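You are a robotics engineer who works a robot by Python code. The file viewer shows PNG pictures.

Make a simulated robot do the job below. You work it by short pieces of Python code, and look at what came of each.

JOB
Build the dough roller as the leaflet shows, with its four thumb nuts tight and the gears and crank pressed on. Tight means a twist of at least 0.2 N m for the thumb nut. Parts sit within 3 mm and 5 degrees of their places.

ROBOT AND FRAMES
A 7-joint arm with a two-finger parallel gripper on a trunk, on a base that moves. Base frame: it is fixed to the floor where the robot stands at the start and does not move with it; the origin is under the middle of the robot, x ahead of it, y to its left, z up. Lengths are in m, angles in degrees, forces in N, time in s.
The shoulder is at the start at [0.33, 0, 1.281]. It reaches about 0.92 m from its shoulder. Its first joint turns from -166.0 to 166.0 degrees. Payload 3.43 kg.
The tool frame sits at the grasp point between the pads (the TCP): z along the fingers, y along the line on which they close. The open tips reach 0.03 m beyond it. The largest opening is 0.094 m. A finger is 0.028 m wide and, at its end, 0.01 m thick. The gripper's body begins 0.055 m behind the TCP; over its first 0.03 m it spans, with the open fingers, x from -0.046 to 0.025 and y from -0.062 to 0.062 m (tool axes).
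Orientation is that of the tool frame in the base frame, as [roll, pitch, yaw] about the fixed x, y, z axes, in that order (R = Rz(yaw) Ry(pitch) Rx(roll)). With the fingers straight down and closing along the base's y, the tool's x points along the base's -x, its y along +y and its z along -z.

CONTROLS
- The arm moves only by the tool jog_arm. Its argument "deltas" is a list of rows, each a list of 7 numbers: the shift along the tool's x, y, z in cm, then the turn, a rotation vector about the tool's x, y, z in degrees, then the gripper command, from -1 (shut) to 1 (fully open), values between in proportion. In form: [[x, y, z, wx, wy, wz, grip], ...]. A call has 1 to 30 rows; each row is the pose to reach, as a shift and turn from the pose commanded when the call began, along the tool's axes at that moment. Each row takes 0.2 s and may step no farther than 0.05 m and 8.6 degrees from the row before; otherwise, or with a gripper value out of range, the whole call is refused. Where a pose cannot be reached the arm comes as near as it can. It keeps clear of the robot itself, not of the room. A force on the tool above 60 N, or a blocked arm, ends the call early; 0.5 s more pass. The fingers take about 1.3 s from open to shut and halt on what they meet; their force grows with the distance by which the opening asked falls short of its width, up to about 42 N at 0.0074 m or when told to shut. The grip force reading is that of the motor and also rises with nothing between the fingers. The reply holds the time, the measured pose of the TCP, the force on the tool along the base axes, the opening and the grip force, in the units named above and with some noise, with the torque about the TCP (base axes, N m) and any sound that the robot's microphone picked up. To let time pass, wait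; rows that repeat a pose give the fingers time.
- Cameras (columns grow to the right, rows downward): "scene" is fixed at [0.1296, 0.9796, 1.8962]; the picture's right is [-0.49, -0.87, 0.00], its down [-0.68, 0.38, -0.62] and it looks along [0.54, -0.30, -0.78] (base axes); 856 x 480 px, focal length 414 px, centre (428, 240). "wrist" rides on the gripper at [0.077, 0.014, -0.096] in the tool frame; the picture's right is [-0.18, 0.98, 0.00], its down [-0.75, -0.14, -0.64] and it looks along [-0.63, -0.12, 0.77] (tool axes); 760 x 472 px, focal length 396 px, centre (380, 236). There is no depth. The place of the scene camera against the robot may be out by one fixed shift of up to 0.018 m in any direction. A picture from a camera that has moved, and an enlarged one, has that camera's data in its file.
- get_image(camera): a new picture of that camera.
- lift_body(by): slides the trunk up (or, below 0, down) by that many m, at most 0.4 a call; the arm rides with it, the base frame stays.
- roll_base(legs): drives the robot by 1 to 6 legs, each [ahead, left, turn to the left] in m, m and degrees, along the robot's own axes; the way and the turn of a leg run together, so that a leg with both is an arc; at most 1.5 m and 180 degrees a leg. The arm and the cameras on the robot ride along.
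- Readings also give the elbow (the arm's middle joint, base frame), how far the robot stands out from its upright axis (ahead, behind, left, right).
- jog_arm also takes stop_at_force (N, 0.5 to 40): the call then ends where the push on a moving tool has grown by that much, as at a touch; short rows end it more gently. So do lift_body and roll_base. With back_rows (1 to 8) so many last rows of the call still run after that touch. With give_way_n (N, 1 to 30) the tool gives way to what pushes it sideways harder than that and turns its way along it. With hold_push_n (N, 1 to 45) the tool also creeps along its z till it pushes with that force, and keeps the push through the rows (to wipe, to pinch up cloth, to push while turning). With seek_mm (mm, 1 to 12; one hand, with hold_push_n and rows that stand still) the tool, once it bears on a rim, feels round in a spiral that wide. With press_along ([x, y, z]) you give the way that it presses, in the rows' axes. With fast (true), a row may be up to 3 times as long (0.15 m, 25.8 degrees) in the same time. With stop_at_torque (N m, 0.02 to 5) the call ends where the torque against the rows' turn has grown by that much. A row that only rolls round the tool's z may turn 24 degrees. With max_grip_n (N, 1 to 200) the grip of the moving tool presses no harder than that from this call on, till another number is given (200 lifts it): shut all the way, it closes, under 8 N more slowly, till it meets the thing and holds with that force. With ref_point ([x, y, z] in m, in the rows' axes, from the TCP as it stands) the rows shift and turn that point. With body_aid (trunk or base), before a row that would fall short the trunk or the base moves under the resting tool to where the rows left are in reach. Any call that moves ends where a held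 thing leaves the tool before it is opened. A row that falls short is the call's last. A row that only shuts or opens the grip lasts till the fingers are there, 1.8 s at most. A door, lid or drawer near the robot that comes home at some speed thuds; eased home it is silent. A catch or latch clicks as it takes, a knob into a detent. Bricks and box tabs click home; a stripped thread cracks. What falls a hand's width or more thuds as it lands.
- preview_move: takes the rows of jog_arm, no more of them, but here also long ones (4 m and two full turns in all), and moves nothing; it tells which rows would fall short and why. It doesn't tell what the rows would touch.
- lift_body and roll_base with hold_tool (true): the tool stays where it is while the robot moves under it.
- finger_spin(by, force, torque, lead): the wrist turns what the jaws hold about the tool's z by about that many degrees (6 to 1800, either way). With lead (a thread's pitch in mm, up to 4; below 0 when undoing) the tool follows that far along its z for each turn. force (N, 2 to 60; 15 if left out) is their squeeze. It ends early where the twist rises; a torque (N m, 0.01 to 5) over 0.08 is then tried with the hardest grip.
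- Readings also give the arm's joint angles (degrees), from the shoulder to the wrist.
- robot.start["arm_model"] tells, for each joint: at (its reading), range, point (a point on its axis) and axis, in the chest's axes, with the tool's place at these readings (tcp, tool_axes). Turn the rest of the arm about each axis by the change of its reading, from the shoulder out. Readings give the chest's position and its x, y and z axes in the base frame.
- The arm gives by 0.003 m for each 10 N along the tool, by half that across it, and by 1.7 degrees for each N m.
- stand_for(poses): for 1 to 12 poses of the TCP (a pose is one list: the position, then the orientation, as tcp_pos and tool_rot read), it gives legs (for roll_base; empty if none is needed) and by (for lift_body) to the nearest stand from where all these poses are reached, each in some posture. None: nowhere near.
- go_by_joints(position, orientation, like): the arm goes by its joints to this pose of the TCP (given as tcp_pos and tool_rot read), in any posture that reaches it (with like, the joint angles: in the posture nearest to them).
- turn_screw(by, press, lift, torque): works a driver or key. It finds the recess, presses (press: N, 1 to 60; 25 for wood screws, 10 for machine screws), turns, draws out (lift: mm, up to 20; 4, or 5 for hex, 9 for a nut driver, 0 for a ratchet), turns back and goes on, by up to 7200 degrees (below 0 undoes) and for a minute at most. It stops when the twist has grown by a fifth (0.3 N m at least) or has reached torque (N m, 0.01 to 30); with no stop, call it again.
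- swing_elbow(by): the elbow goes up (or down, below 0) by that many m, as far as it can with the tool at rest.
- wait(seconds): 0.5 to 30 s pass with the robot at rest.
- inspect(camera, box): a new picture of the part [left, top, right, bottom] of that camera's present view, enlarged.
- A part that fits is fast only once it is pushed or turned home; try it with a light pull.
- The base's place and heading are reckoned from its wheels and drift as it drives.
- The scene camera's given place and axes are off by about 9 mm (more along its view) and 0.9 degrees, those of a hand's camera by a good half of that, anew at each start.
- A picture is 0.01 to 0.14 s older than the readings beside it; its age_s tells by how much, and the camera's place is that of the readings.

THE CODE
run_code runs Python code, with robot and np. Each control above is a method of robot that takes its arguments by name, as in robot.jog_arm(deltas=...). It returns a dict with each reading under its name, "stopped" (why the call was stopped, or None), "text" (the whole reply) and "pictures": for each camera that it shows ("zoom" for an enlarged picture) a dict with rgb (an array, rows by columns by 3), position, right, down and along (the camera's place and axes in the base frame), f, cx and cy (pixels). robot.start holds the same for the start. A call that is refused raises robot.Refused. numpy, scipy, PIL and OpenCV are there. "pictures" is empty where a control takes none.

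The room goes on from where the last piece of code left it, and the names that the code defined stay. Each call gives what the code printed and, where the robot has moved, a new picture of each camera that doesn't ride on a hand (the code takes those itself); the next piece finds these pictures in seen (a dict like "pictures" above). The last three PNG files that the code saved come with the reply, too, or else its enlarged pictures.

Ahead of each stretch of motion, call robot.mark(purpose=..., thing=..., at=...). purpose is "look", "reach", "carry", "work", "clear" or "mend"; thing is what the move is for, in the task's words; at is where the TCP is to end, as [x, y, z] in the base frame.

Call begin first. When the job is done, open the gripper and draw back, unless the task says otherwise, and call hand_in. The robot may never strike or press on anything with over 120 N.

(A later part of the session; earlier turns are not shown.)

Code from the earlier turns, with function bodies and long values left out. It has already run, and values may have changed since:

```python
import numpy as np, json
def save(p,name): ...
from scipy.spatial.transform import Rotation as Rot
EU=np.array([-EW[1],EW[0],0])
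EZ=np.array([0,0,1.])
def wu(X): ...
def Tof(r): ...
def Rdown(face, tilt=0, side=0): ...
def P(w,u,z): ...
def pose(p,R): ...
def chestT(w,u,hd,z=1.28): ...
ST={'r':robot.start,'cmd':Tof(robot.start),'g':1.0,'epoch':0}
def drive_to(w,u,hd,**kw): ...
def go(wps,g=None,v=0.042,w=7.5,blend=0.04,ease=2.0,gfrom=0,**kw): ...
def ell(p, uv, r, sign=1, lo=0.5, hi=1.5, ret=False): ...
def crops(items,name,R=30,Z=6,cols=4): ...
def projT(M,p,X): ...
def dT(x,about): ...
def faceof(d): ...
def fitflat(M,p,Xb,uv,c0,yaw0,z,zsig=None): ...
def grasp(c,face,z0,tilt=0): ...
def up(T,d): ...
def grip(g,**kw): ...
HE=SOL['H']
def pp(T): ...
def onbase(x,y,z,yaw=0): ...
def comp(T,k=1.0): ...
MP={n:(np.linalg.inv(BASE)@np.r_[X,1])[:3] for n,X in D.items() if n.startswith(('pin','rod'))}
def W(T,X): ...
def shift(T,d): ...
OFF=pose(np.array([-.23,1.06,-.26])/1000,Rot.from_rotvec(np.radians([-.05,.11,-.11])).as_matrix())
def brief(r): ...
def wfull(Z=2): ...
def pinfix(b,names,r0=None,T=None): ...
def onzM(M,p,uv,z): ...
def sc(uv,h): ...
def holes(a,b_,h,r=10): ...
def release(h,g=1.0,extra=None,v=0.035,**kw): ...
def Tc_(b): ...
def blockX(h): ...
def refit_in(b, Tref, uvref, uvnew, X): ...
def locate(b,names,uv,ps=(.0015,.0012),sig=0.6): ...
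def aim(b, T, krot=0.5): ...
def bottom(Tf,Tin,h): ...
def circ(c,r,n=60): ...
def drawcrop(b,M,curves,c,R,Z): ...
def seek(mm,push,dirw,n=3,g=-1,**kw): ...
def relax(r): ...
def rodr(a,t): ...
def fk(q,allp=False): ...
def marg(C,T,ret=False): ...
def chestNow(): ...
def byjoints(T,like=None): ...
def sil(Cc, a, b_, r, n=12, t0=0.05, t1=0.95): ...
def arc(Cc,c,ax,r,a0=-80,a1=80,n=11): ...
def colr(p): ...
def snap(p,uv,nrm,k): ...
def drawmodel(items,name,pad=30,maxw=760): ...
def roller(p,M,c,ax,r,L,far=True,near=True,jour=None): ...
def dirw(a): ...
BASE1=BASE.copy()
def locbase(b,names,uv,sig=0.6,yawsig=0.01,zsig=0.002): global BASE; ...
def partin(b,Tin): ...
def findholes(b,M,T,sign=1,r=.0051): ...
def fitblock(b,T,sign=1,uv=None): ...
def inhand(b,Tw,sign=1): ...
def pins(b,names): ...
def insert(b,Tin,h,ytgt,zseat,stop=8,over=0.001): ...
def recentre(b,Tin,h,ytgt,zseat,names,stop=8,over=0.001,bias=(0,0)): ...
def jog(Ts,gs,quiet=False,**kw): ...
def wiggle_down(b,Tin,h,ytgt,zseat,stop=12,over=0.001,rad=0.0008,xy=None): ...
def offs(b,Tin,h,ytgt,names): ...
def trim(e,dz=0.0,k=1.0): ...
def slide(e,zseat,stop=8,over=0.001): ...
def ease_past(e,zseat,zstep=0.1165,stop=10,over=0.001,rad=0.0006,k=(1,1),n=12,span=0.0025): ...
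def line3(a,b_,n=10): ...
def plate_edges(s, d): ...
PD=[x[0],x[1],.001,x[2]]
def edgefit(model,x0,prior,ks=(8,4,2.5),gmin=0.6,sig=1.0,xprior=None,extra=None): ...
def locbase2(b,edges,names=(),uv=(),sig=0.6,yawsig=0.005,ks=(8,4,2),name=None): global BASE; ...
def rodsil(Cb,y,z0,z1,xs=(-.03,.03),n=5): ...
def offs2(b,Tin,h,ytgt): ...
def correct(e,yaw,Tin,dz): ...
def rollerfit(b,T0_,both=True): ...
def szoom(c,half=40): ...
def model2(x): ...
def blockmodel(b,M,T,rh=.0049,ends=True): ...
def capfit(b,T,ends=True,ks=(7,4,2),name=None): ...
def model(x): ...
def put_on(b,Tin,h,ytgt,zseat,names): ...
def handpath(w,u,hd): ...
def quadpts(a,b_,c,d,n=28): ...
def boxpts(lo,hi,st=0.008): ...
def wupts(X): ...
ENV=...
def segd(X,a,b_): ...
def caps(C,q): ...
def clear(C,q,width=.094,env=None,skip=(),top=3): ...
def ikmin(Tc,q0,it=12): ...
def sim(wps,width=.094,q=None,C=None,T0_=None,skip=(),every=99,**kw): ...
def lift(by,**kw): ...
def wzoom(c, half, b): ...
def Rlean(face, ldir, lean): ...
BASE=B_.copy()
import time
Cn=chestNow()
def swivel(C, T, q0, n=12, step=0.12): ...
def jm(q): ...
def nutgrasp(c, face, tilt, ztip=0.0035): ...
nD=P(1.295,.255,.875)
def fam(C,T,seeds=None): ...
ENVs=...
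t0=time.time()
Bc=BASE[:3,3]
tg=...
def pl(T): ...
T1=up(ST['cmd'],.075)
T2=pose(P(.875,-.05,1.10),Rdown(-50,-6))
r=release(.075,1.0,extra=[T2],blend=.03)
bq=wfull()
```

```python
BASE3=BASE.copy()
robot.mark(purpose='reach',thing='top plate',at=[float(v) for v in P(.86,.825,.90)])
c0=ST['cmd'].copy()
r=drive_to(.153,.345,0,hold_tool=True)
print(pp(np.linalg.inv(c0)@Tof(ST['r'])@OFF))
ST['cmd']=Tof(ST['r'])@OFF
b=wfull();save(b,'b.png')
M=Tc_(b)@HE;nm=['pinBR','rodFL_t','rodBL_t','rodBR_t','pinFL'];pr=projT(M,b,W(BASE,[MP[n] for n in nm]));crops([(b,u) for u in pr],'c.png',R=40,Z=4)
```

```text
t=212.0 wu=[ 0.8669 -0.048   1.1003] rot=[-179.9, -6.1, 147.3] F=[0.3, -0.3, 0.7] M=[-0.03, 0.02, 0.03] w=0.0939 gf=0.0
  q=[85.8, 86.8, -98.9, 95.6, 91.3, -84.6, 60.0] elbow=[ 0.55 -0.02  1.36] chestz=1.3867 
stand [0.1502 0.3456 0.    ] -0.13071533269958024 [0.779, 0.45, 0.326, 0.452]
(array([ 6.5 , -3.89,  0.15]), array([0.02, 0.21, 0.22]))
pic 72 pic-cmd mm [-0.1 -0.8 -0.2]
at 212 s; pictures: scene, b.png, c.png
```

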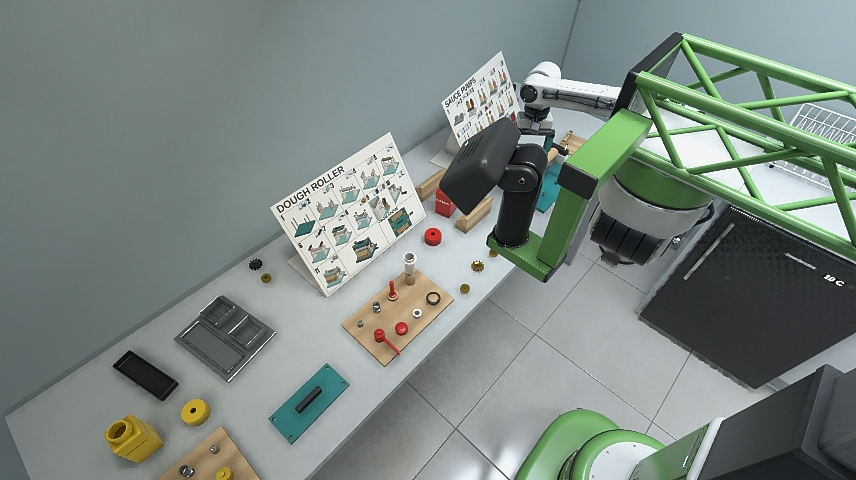

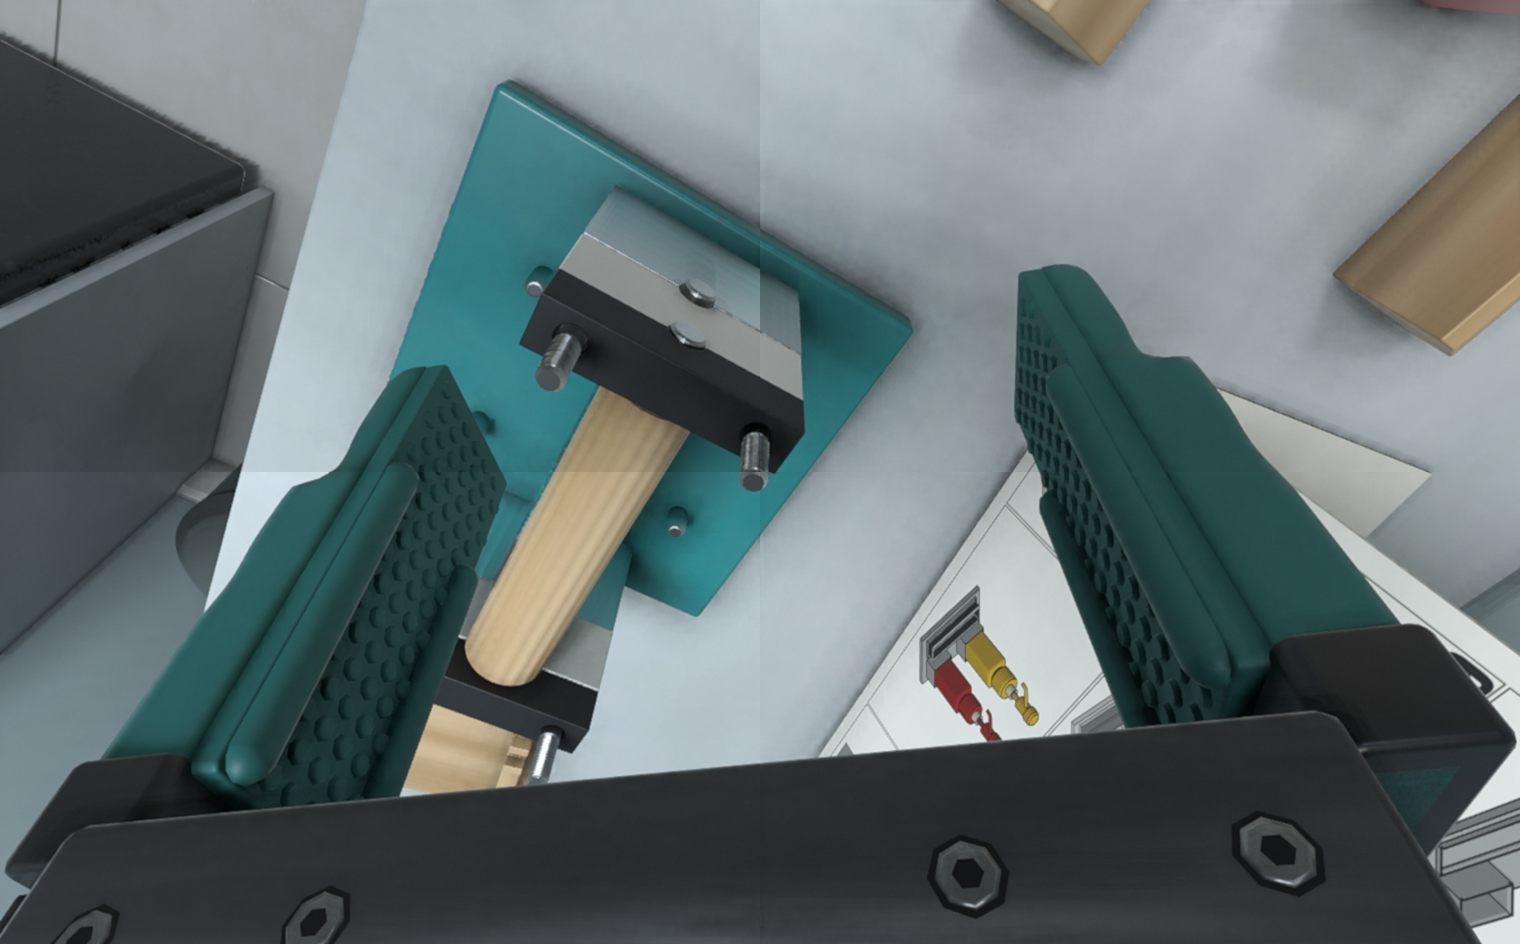

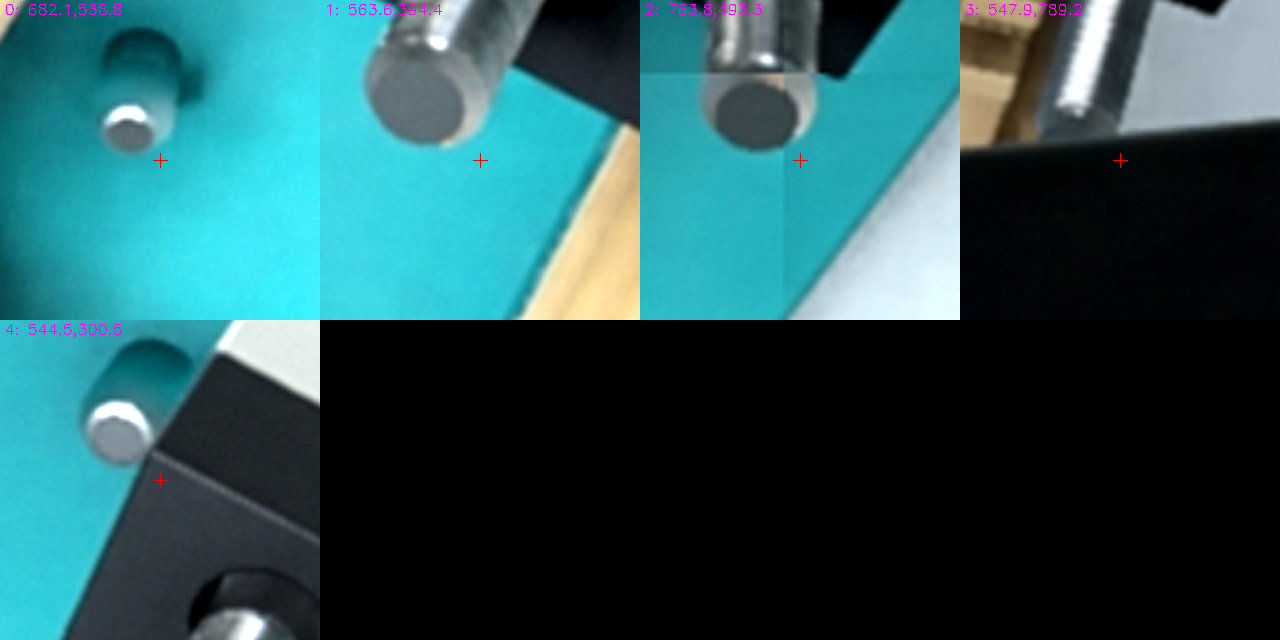

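```python
uv=[(682.1-40+128/4,538.8-40+133/4),(563.6-40+(417-320)/4,394.4-40+103/4),(763.8-40+(757-640)/4,493.3-40+117/4),(544.5-40+119/4,300.5-40+(437-320)/4)]
locbase(b,['pinBR','rodFL_t','rodBL_t','pinFL'],uv)
D_=BASE@np.linalg.inv(BASE1);print(wu(W(D_,P(.8596,.8252,.869))))
Tg=grasp(P(.858,.828,.869),2,.03,-8)
wps=[pose(P(.88,.33,1.09),Rdown(-15,-8)),pose(P(.862,.76,1.07),Rdown(2,-8)),up(Tg,.05)]
sim(wps,blend=.08,every=4)
```

```text
res [ 0.2  0.9  0.5 -0.2 -0.5 -0.3 -0.1 -0.1 -0.6  0.1  0.8 -0.3 -0.4 -0.4] base moved mm [-5.2   2.69  1.62] yaw -0.2 -> [ 0.8633 -0.1738  0.8784] -0.98
[0.8576 0.8315 0.8686]
3 [  83.   87. -100.  113.   89.  -84.   69.] 0.0 [(0.112, 'finger', 'ketchup'), (0.141, 'finger', 'rampA'), (0.155, 'finger', 'rampA')]
7 [  70.   85. -102.  126.   87.  -85.   80.] 0.0 [(0.116, 'finger', 'pumpparts'), (0.146, 'finger', 'rampA'), (0.153, 'finger', 'ketchup')]
11 [  49.   82. -101.  128.   85.  -86.   91.] 0.0 [(0.065, 'finger', 'pumpparts'), (0.076, 'finger', 'pumpparts'), (0.144, 'body', 'pumpparts')]
15 [ 25.  79. -99. 119.  84. -86. 100.] 0.0 [(0.058, 'finger', 'pumpparts'), (0.058, 'finger', 'pumpparts'), (0.137, 'body', 'pumpparts')]
19 [ -1.  78. -95.  97.  85. -85.  98.] 0.0 [(0.045, 'finger', 'pumpparts'), (0.119, 'finger', 'pumpparts'), (0.124, 'body', 'pumpparts')]
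23 [-22.  70. -96.  64.  83. -77.  86.] 0.0 [(0.1, 'finger', 'pumpparts'), (0.104, 'body', 'pumpparts'), (0.145, 'body', 'table')]
rows 25 worst (0.045, 'finger', 'pumpparts', 19) end q [-24.  70. -96.  61.  83. -76.  84.] elbow [0.78 0.52 1.25] [(0.105, 'finger', 'pumpparts'), (0.107, 'body', 'pumpparts'), (0.137, 'body', 'table')]
at 212 s; pictures: none, as the robot has not moved
```

```python
Tg=grasp(P(.8576,.8315,.869),1.5,.03,-8)
wps=[pose(P(.88,.33,1.09),Rdown(-15,-8)),pose(P(.862,.78,1.075),Rdown(1.5,-8)),up(Tg,.045)]
r=go(wps,g=1.0,blend=.08)
b=wfull();save(b,'b.png')
```

```text
t=218.1 wu=[0.8629 0.8292 0.9445] rot=[179.8, -8.0, -161.1] F=[-0.1, 0.5, -0.6] M=[-0.03, 0.0, -0.01] w=0.0939 gf=0.1
  q=[-24.7, 68.8, -95.6, 60.0, 82.1, -75.5, 84.4] elbow=[0.78 0.52 1.25] chestz=1.3895 
  off target mm [ 1.3 -1.3  1. ] deg [ 0.21  0.19 -0.16]
pic 73 pic-cmd mm [ 1.6 -2.3  1. ]
at 218 s; pictures: scene, b.png
```

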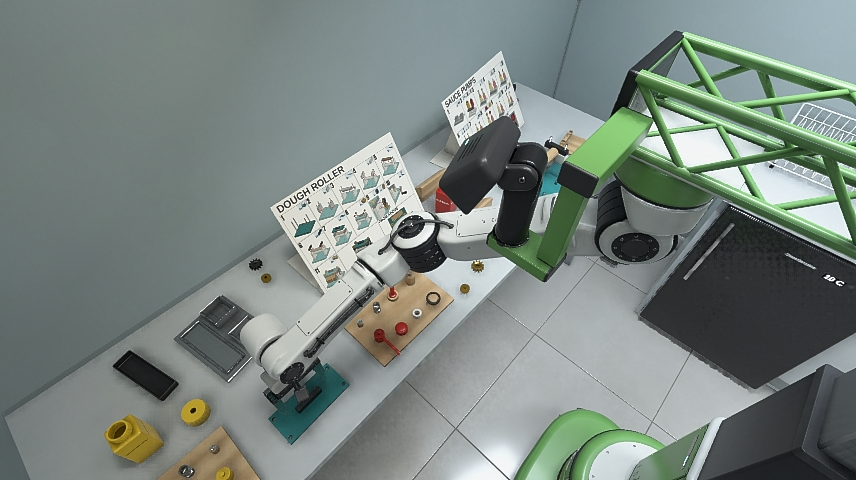

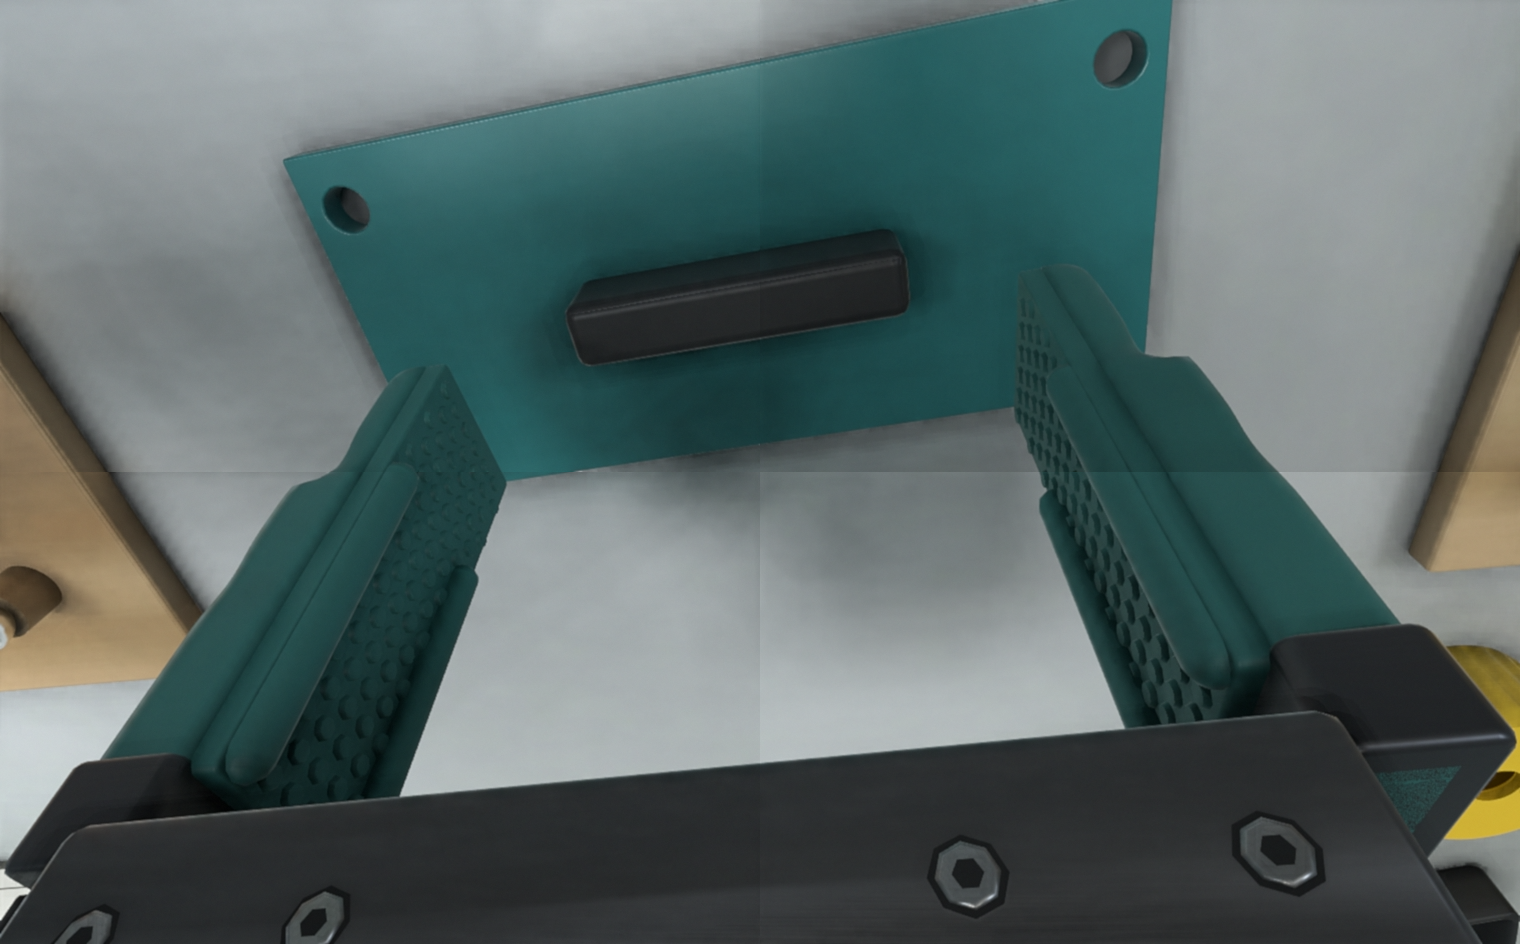

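```python
M=Tc_(b)@HE
h1=ell(b,(346.5,209.5),24,0,lo=.8,hi=1.2);h2=ell(b,(1120.5,59),28,0,lo=.8,hi=1.2);print(h1,h2)
for z in(.865,.866,.867): 
    A_,B_=onzM(M,b,h1,z),onzM(M,b,h2,z);print(z,wu(A_),wu(B_),np.linalg.norm(A_-B_))
Tp,yw,res=fitflat(M,b,np.array([[-.03,-.08,0],[-.03,.08,0]]),np.array([h1,h2]),P(.858,.83,0),2,.866,zsig=.003);print(wu(Tp[:3,3]),yw,res)
def platemodel(b,M,T,d,far=(-.05,.045)):
    hx,hy,r=d
    E=[circ([-.03,-.08,0],r,30),circ([-.03,.08,0],r,30),line3([-hx,-.085,0],[-hx,.06,0],20),line3([-.038,-hy,0],[-.005,-hy,0],8),line3([-.035,hy,0],[.0,hy,0],8),line3([hx,far[0],0],[hx,far[1],0],14)]
    return [(b,M,W(T,X)) for X in E]
x,sd=edgefit(lambda x:platemodel(b,M,dT(x[:6],Tp[:3,3])@Tp,x[6:]),[0,0,0,0,0,0,.042,.089,.005],[.003,.003,.003,.003,.003,.02,.003,.003,.001],ks=(12,6,3,2))
Tp=dT(x[:6],Tp[:3,3])@Tp;PLD=x[6:];print(x*1000,sd*1000,wu(Tp[:3,3]),faceof(Tp[:3,0]))
drawmodel(platemodel(b,M,Tp,PLD),'m.png',maxw=1200)
for z in(.014,.016,.018): print(z,[W(np.linalg.inv(Tp),onzM(M,b,q,Tp[2,3]+z))[:2].round(4) for q in[(570,316),(586,364),(903,254),(909,308)]])
```

```text
[345.9091 209.2335] [1119.8848   58.1534]
0.865 [0.8257 0.7478 0.865 ] [0.8207 0.9106 0.865 ] 0.16282990226920876
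0.866 [0.8255 0.7484 0.866 ] [0.8205 0.9102 0.866 ] 0.16189540700391408
0.867 [0.8254 0.749  0.867 ] [0.8204 0.9099 0.867 ] 0.16096091173861957
[0.8527 0.8305 0.868 ] 1.7717238262388548 [ 0.0514 -0.023  -0.0446 -0.0022  0.6732]
edgefit n 110 median |res| 0.2 >2px 0
[ 0.1001 -0.0909  0.115   3.3     0.9286  0.273  41.6537 88.7709  4.94  ] [0.0438 0.1292 0.1217 3.5417 2.5955 0.6787 0.0655 0.0696 0.0273] [0.8528 0.8304 0.8681] 1.787344561590199
0.014 [array([-0.0033, -0.0347]), array([ 0.0079, -0.0347]), array([-0.0042,  0.035 ]), array([0.0072, 0.0352])]
0.016 [array([-0.0039, -0.034 ]), array([ 0.0071, -0.034 ]), array([-0.0048,  0.0348]), array([0.0064, 0.035 ])]
0.018 [array([-0.0046, -0.0333]), array([ 0.0063, -0.0333]), array([-0.0055,  0.0346]), array([0.0057, 0.0348])]
at 218 s; pictures: m.png
```

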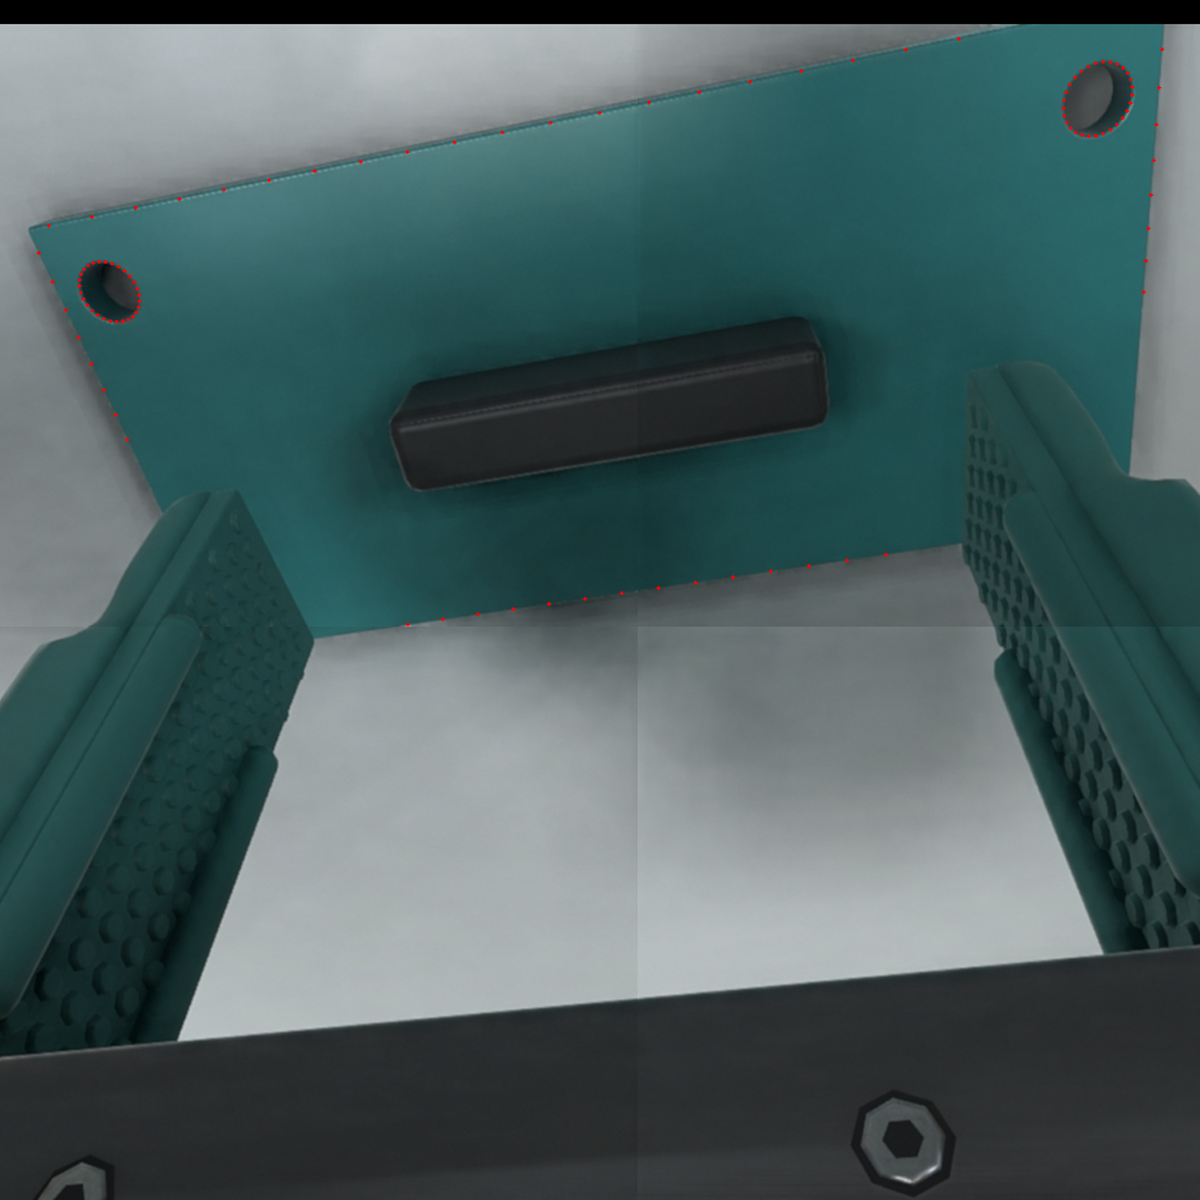

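```python
Tg=grasp(Tp[:3,3]+EZ*.0052,faceof(Tp[:3,0]),.03,-8)
print(projT(Tg@HE,b,W(Tp,[[-.03,-.08,0],[-.03,.08,0]])))
r=go([up(Tg,.018),Tg],v=.02,blend=.01,stop_at_force=10)
b=wfull();M=Tc_(b)@HE
x,sd=edgefit(lambda x:platemodel(b,M,dT(x[:6],Tp[:3,3])@Tp,PLD,far=(-.025,.03))[:3],np.zeros(6),[.003,.003,.003,.003,.003,.02],ks=(12,6,3,2))
Tp2=dT(x,Tp[:3,3])@Tp;print(x*1000,pp(np.linalg.inv(Tc_(b))@Tp2))
drawmodel(platemodel(b,M,Tp2,PLD),'m.png',maxw=1200)
```

```text
[[ 254.6596  290.737 ]
 [1225.746   120.5101]]
t=220.3 wu=[0.8599 0.8283 0.9018] rot=[-180.0, -8.0, -160.6] F=[0.3, 0.3, -0.1] M=[0.0, 0.0, 0.02] w=0.0939 gf=0.1
  q=[-28.3, 65.2, -95.2, 52.4, 80.9, -72.4, 80.3] elbow=[0.76 0.53 1.23] chestz=1.3895 
  off target mm [ 3.1 -1.1 -1. ] deg [0.02 0.13 0.08]
pic 74 pic-cmd mm [ 3.7 -2.4 -0.6]
edgefit n 80 median |res| 0.24 >2px 0
[-0.3475 -0.2522  0.2696  1.749   0.4689  0.4746] (array([-0.35, -0.16, 34.94]), array([-179.76,    8.14, -179.94]))
at 220 s; pictures: scene, m.png
```

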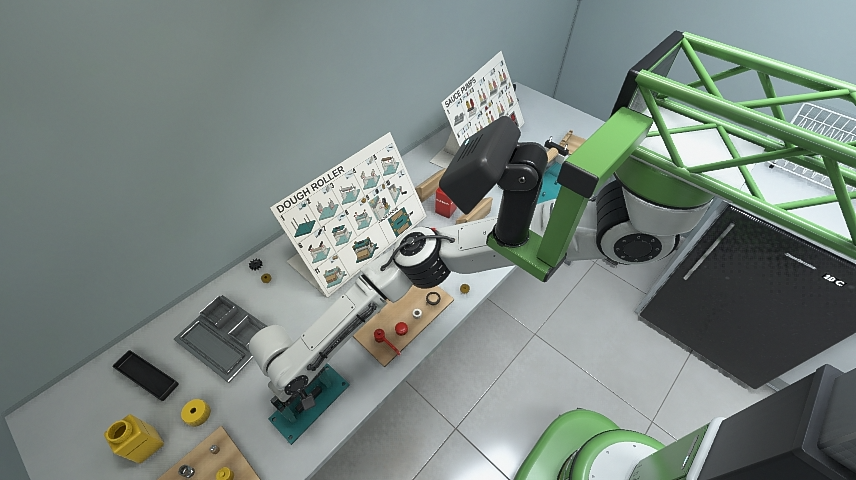

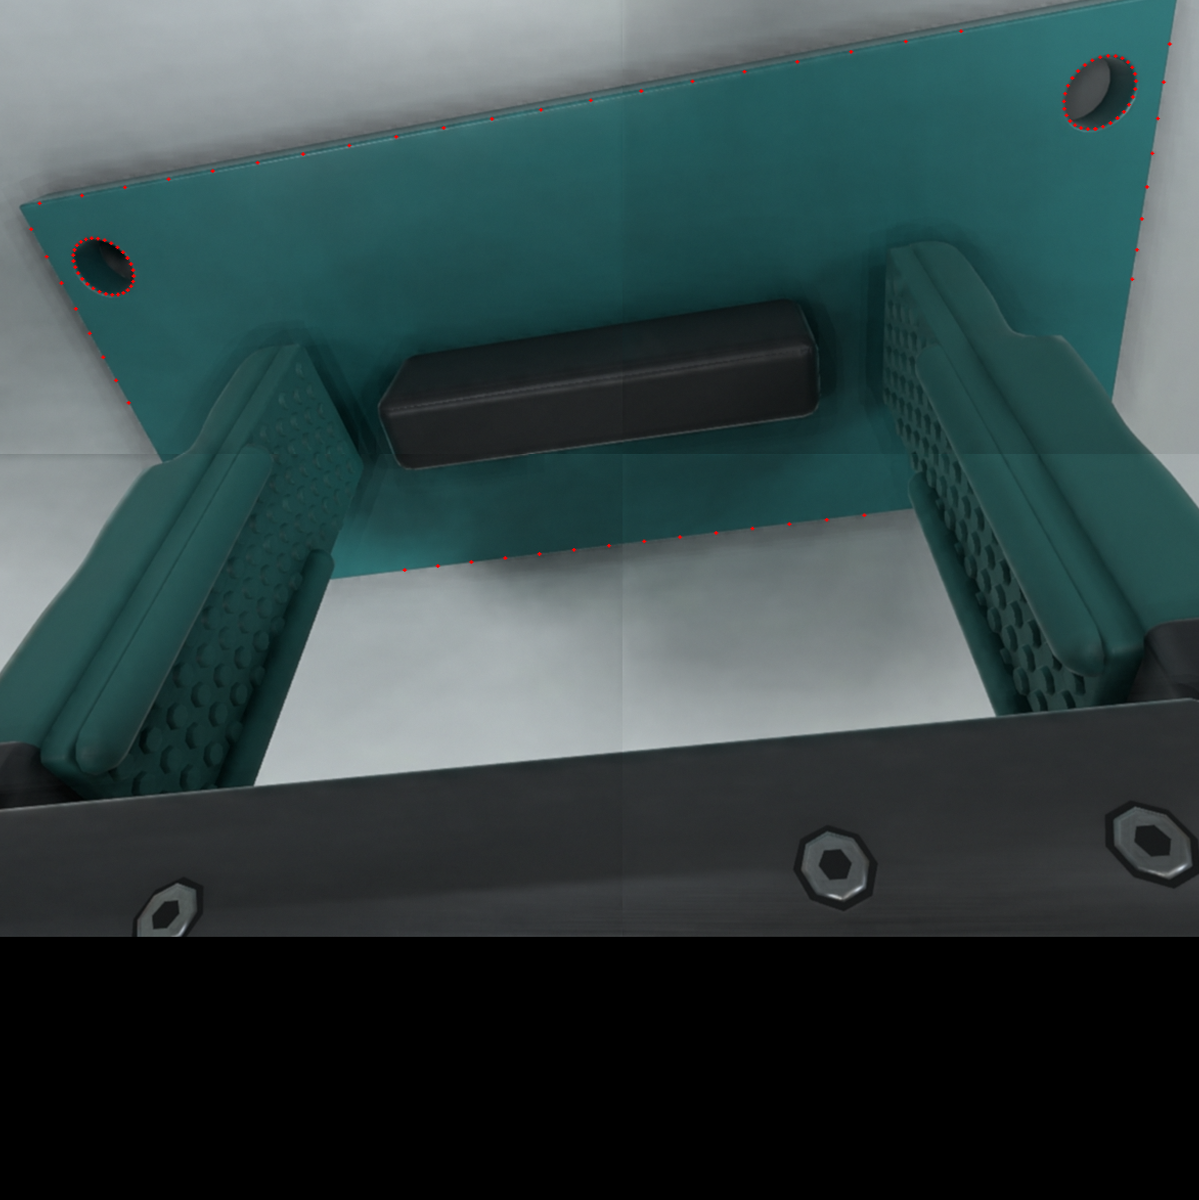

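```python
r=grip(-1)
Tin=np.linalg.inv(Tc_(b))@Tp2
HP=.008
Tt=onbase(0,0,.1375+HP+.012,0)@np.linalg.inv(Tin)
wps=[up(ST['cmd'],.185),pose(P(.885,.33,1.10),Rdown(0,-8)),shift(up(Tt,.025),EU*.02),Tt]
if r['gripper_width']>.06:
    robot.mark(purpose='carry',thing='top plate',at=[float(v) for v in onbase(0,0,.1125+HP,0)[:3,3]+EZ*.035])
    sim(wps,blend=[.06,.1,.02])
    r=go(wps,blend=[.06,.1,.02],v=.04,ease=3)
    b=wfull();save(b,'b.png')
```

```text
t=221.8 wu=[0.8586 0.8288 0.9027] rot=[179.9, -8.0, -160.6] F=[-0.1, -2.6, 2.5] M=[0.33, 0.3, 0.1] w=0.0695 gf=42.3
  q=[-28.3, 65.2, -95.1, 52.5, 80.9, -72.5, 80.3] elbow=[0.76 0.53 1.23] chestz=1.3895 ['mean force: [-0.32, -0.32, 1.04]']
  off target mm [ 1.9 -0.7 -0.1] deg [0.12 0.16 0.07]
rows 31 worst (0.069, 'finger', 'pumpparts', 7) end q [  77.   83. -100.   64.   87.  -86.  -11.] elbow [ 0.6  -0.01  1.34] [(0.187, 'finger', 'rampA'), (0.242, 'body', 'rampA'), (0.243, 'finger', 'ketchup')]
t=228.4 wu=[ 0.8673 -0.1292  1.0968] rot=[-179.8, -8.2, -163.3] F=[-0.1, 0.8, -3.4] M=[0.02, 0.01, -0.02] w=0.0695 gf=41.3
  q=[80.6, 87.8, -101.3, 79.0, 89.8, -86.7, -0.4] elbow=[ 0.58 -0.02  1.37] chestz=1.3857 
  off target mm [-1.3 -3.7  1.2] deg [0.03 0.19 0.07]
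t=229.4 wu=[ 0.8676 -0.1755  1.0706] rot=[-179.8, -8.3, -163.4] F=[-0.2, -0.1, -2.6] M=[0.02, 0.0, 0.0] w=0.0695 gf=41.6
  q=[76.2, 84.5, -101.2, 63.3, 88.2, -85.6, -11.1] elbow=[ 0.6  -0.01  1.34] chestz=1.3857 
  off target mm [ 0.  -0.9  0.3] deg [0.02 0.29 0.02]
pic 75 pic-cmd mm [ 0.5 -1.8  0.6]
at 229 s; pictures: scene, b.png
```

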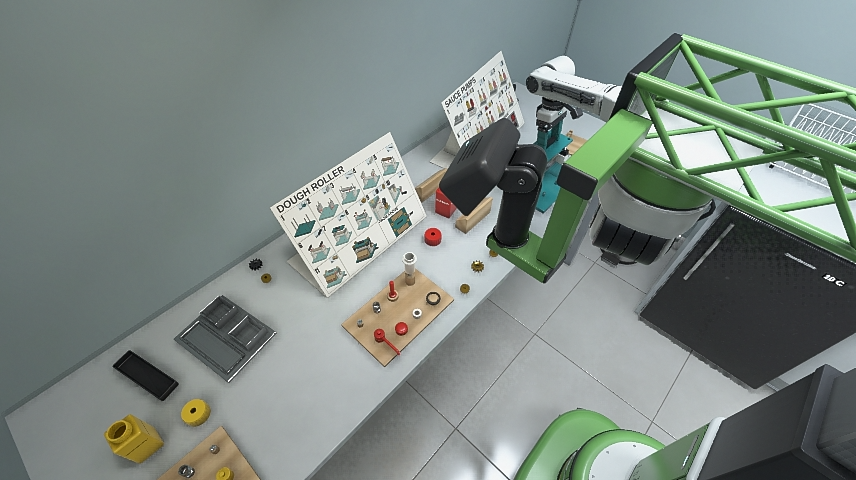

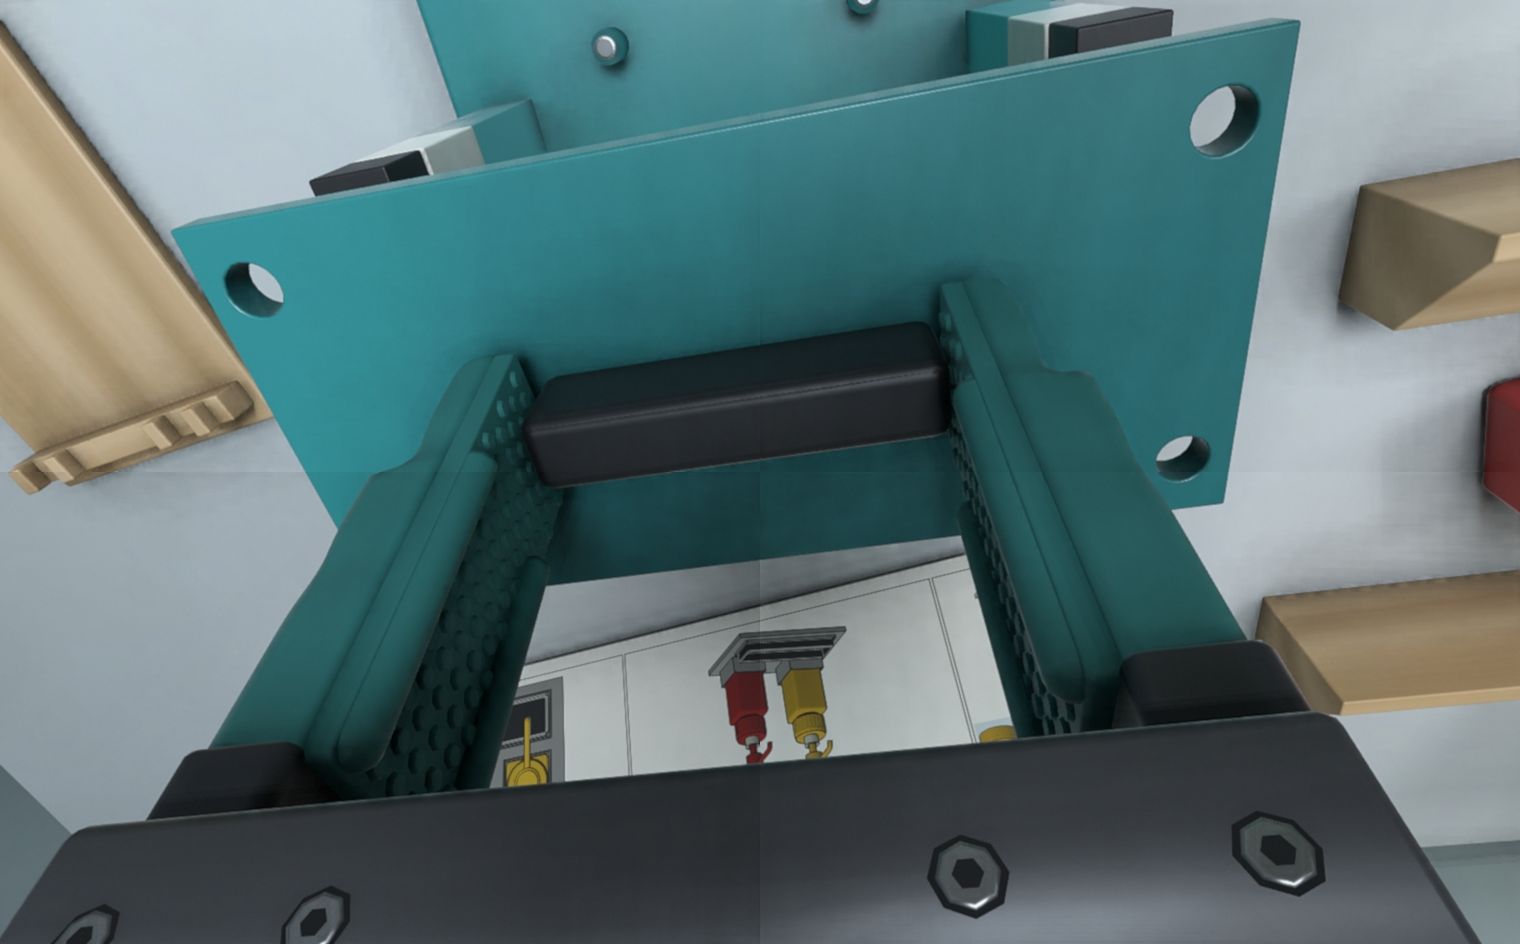

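```python
M=Tc_(b)@HE;T=Tc_(b)@Tin
def pm2(b,M,T):
    hx,hy,r=PLD
    E=[circ([-.03,-.08,0],r,30),circ([-.03,.08,0],r,30),circ([.03,.08,0],r,30),line3([-hx,-.085,0],[-hx,.085,0],24),line3([-.038,-hy,0],[.015,-hy,0],10),line3([-.038,hy,0],[.038,hy,0],12),line3([hx,-.04,0],[hx,.035,0],14)]
    return [(b,M,W(T,X)) for X in E]
x,sd=edgefit(lambda x:pm2(b,M,dT(x[:6],T[:3,3])@T),np.zeros(6),[.002,.002,.001,.003,.006,.02],ks=(8,4,2))
Tin=np.linalg.inv(Tc_(b))@dT(x,T[:3,3])@T;print(x*1000,pp(Tin))
pr=projT(M,b,W(BASE,[MP['pinFR'],MP['pinFL']]));print(pr)
cc=[(310,181),(421,151),(1077,26),(1173,10),(530,100),(967,10)]
crops([(b,u) for u in list(pr)+cc],'c.png',R=25,Z=7)
print(PD)
Bi=np.linalg.inv(BASE)
for q,z in zip(cc,[.1125]*4+[0,0]): print(q,(W(Bi,onzM(M,b,q,BASE[2,3]+z))*1000).round(1))
```

```text
edgefit n 148 median |res| 0.24 >2px 2
[ 0.1493  0.3046 -0.3724 -8.1102 -1.7443 -1.9282] (array([-0.64,  0.09, 35.27]), array([ 179.78,    8.1 , -179.83]))
[[603.7042  45.702 ]
 [864.8594  -7.1192]]
[np.float64(0.09355719030271135), np.float64(0.09987941536440158), 0.001, np.float64(0.09727313643580963)]
(310, 181) [-40.5 -89.1 112.5]
(421, 151) [-42.2 -62.6 112.5]
(1077, 26) [-42.   71.7 112.5]
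(1173, 10) [-41.6  89.3 112.5]
(530, 100) [-40.6 -71.9   0. ]
(967, 10) [-41.6  72.1   0. ]
at 229 s; pictures: c.png
```

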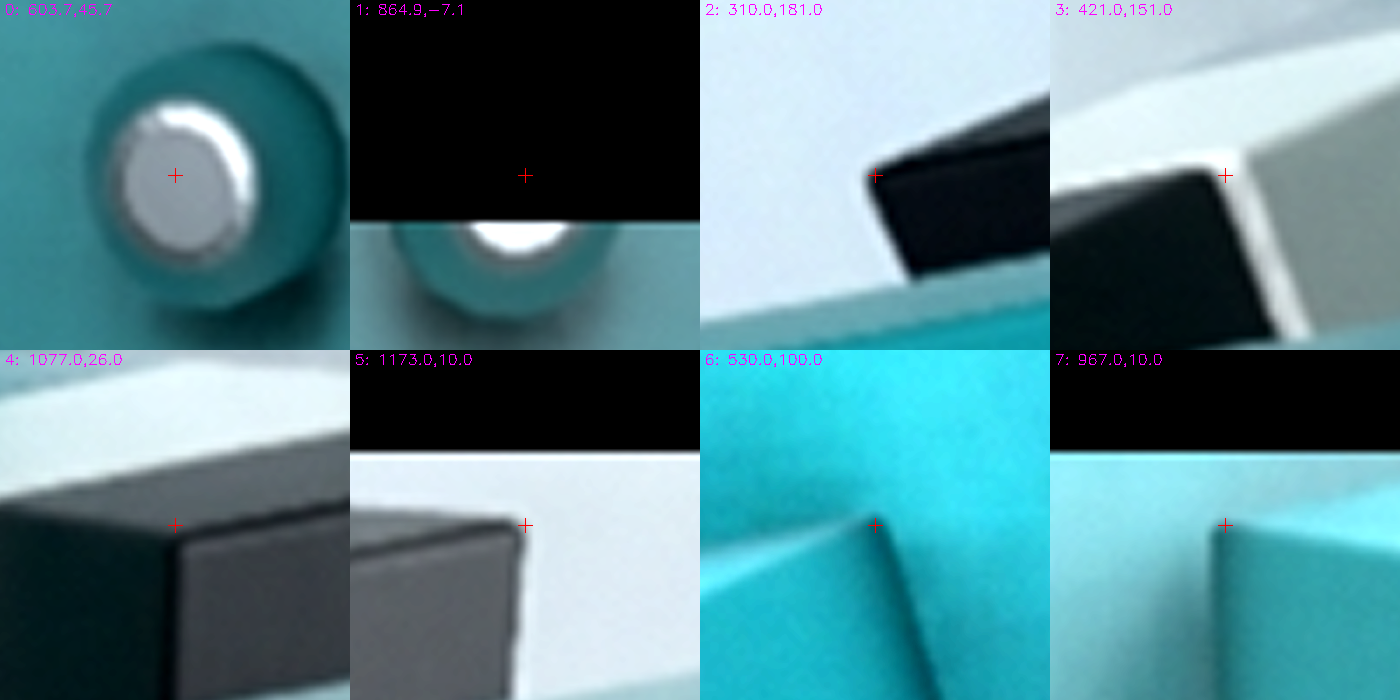

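```python
CP=[np.array([-.0416,-.089,.1125]),np.array([-.0416,.089,.1125]),np.array([-.0416,.071,.1125]),np.array([-.0416,-.072,.0]),np.array([-.0416,.072,.0])]
locbase(b,['pinFR','pinFL']+CP,[(604.8,47.1),(863.9,-7.0),(308.5,180.5),(1173,9),(1077,28),(530,98),(965,9.5)],sig=[.6,1,2.5,2.5,2.5,2,2],yawsig=.006)
def offsP(b):
    T=partin(b,Tin);bt=W(T,[[-.03,-.08,-HP],[-.03,.08,-HP],[.03,-.08,-HP],[.03,.08,-HP]]);print((bt*1000).round(2),pp(T)[1]);return bt.mean(0),pp(T)[1][2]
e,yaw=offsP(b);print(e,yaw)
```

```text
res [-0.8  0.1  1.4 -0.1  0.6 -0.6 -0.2 -0.  -1.2  0.1 -0.1  0.3  1.   0.1  0.   0.   0.1  0.8  0.2  0. ] base moved mm [0.23 0.4  0.1 ] yaw 0.27 -> [ 0.8635 -0.1734  0.8785] -0.71
[[-30.72 -79.94 149.7 ]
 [-29.65  80.05 148.69]
 [ 29.28 -80.34 149.4 ]
 [ 30.35  79.65 148.39]] [-0.37  0.29 -0.38]
[-0.0002 -0.0001  0.149 ] -0.38
at 229 s; pictures: none, as the robot has not moved
```

```python
T_=partin(b,Tin);rv=Rot.from_matrix(T_[:3,:3]).as_rotvec()*[.7,.7,1]
c=(ST['cmd']@Tin)[:3,3]-EZ*HP
T2=dT(np.r_[-e[0]*BASE[:3,0]-e[1]*BASE[:3,1]-EZ*.005,-BASE[:3,:3]@rv],c)@ST['cmd']
r=go([T2,up(T2,-(e[2]-.005-.1215))],v=0.005,w=2,ease=1,blend=0.001,stop_at_force=8)
b=wfull();save(b,'b.png')
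```

```text
t=231.2 wu=[ 0.8665 -0.1764  1.0443] rot=[179.8, -7.9, -162.9] F=[-1.5, -0.2, -3.9] M=[-0.02, -0.02, -0.01] w=0.0695 gf=41.6
  q=[75.3, 82.4, -102.8, 60.9, 87.9, -82.9, -12.7] elbow=[ 0.61 -0.    1.33] chestz=1.3862 
  off target mm [-1.2 -1.8  1.5] deg [0.21 0.14 0.09]
pic 76 pic-cmd mm [-0.4 -2.2  0.4]
at 231 s; pictures: scene, b.png
```

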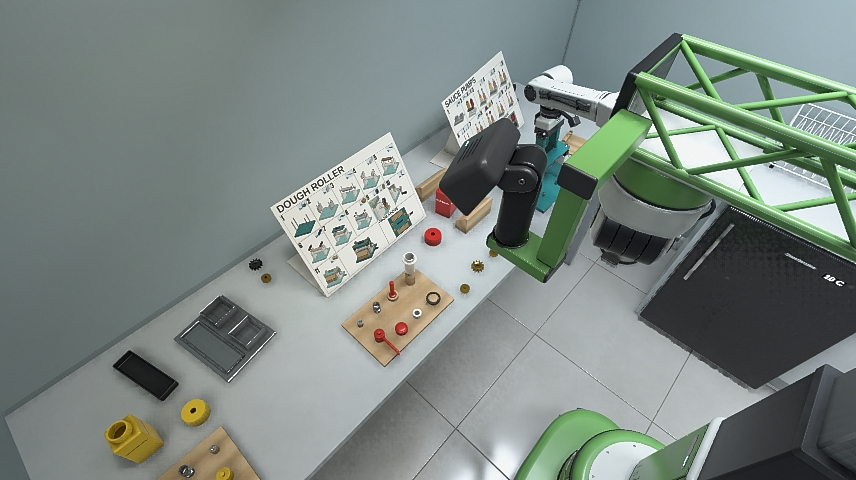

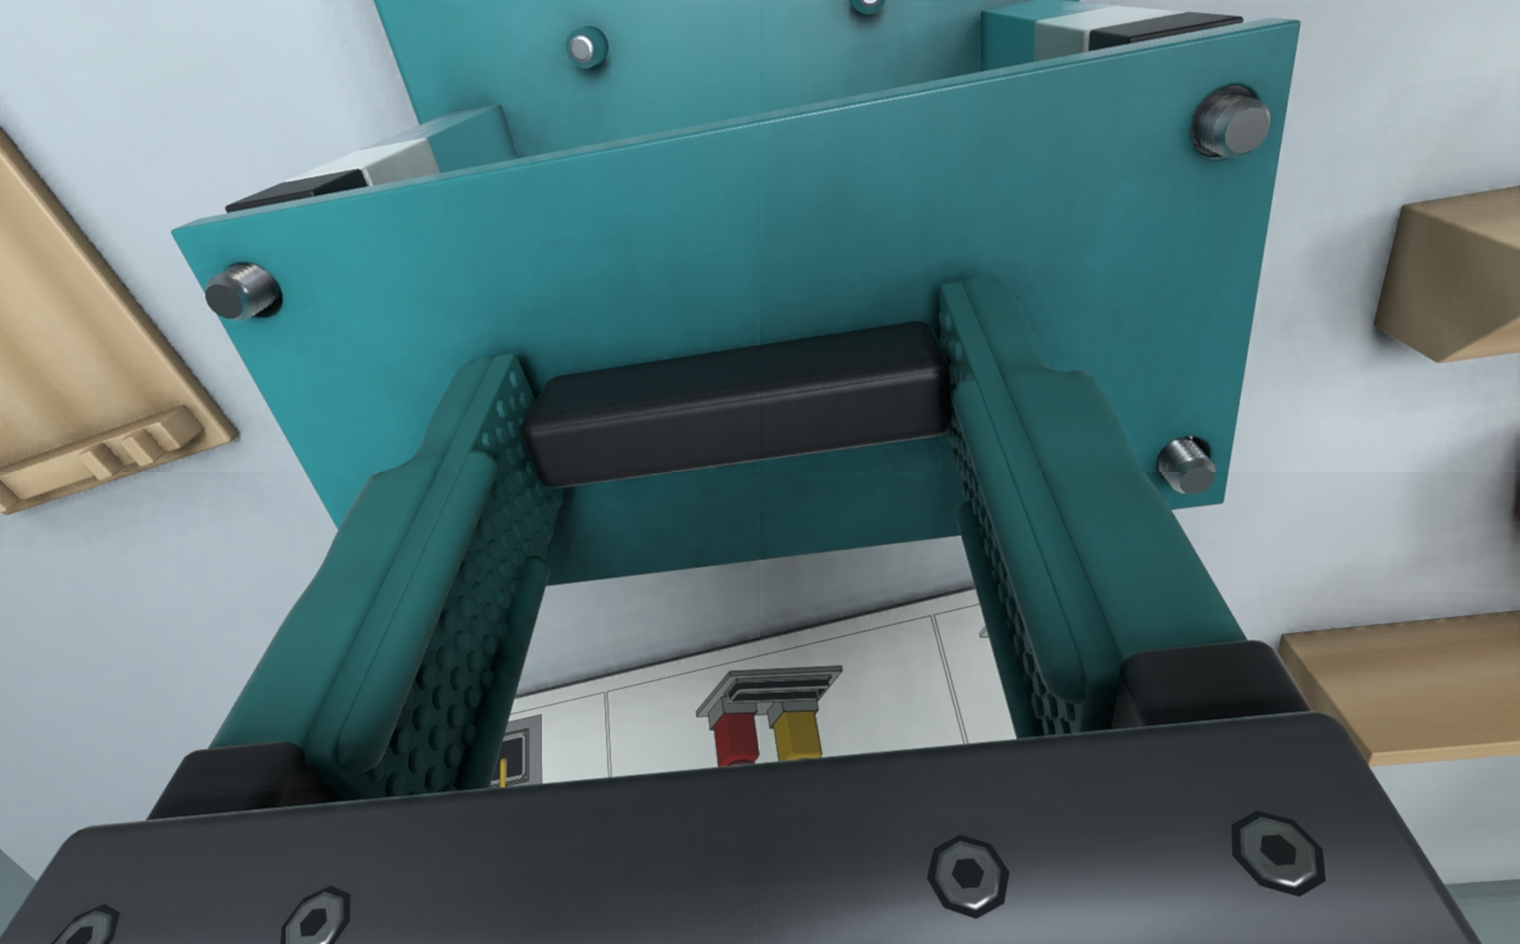

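```python
M=Tc_(b)@HE
uv=[ell(b,(224,301),18,0,lo=.7,hi=1.25),ell(b,(1248,131),22,0,lo=.7,hi=1.2),ell(b,(1195,478),17,0,lo=.7,hi=1.2),ell(b,(581,48),11,-1,lo=.6,hi=1.4)];print(np.round(uv,1))
crops([(b,u) for u in uv],'c.png',R=40,Z=4)
locbase(b,['rodFR_t','rodFL_t','rodBL_t','pinFR'],uv,yawsig=.004);e,yaw=offsP(b);print(e,yaw)
```

```text
[[ 225.6  296.6]
 [1247.   129.8]
 [1196.1  475.4]
 [ 581.5   47.2]]
res [ 1.3  0.9 -0.6 -3.  -0.9  3.9  0.3 -1.6 -0.  -0.  -0.6 -1.5  1.5  0.8] base moved mm [-0.33 -0.15 -1.3 ] yaw -0.34 -> [ 0.8632 -0.1735  0.8772] -1.05
[[-28.96 -79.96 122.69]
 [-30.09  80.04 122.76]
 [ 31.04 -79.54 122.8 ]
 [ 29.9   80.46 122.87]] [ 0.02 -0.11  0.41]
[0.0005 0.0002 0.1228] 0.41
at 231 s; pictures: c.png
```

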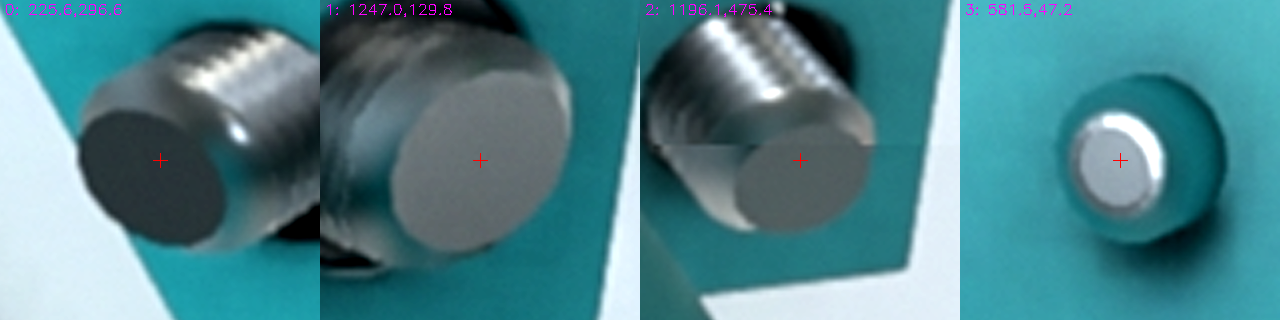

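```python
uv=[(223.6,301.3),(1247,130.3),(1196.9,480.1),(581.3,48)]
locbase(b,['rodFR_t','rodFL_t','rodBL_t','pinFR'],uv,yawsig=.008);e,yaw=offsP(b);print(e,yaw)
```

```text
res [ 0.6  0.   0.2 -0.7 -0.6  1.  -0.6 -0.2  0.  -0.   0.4  0.3  0.   0.2] base moved mm [ 0.27 -0.32  0.7 ] yaw 0.15 -> [ 0.8634 -0.1738  0.8779] -0.9
[[-29.43 -79.66 122.13]
 [-30.15  80.34 121.89]
 [ 30.57 -79.39 122.25]
 [ 29.85  80.62 122.02]] [-0.09 -0.12  0.26]
[0.0002 0.0005 0.1221] 0.26
at 231 s; pictures: none, as the robot has not moved
```

```python
c=(ST['cmd']@Tin)[:3,3]
T2=dT(np.r_[-e[0]*BASE[:3,0]-e[1]*BASE[:3,1],0,0,-np.radians(yaw*.8)],c)@ST['cmd']
Ts=[up(T2,-d) for d in np.r_[.001,.0025,.0035,.0045,.0055,.007,.009,e[2]-.1125+.001]]
r=jog(Ts,[-1]*len(Ts),stop_at_force=10)
b=wfull();save(b,'b.png')
```

```text
t=233.5 wu=[ 0.8668 -0.1766  1.039 ] rot=[180.0, -8.1, -163.0] F=[-0.8, -0.6, -2.0] M=[-0.07, 0.03, -0.03] w=0.0695 gf=41.6
  q=[74.8, 81.8, -102.7, 59.9, 87.3, -82.8, -13.0] elbow=[ 0.61 -0.    1.33] chestz=1.3861 ["stopped in row 8: the force on the tool changed by as much as was asked; the commanded pose now lies on the row's line, as far along as the tool got"]
  off target mm [-0.6 -1.5  6.8] deg [-0.04  0.27  0.22]
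pic 77 pic-cmd mm [ 0.6 -1.5  0. ]
at 234 s; pictures: scene, b.png
```

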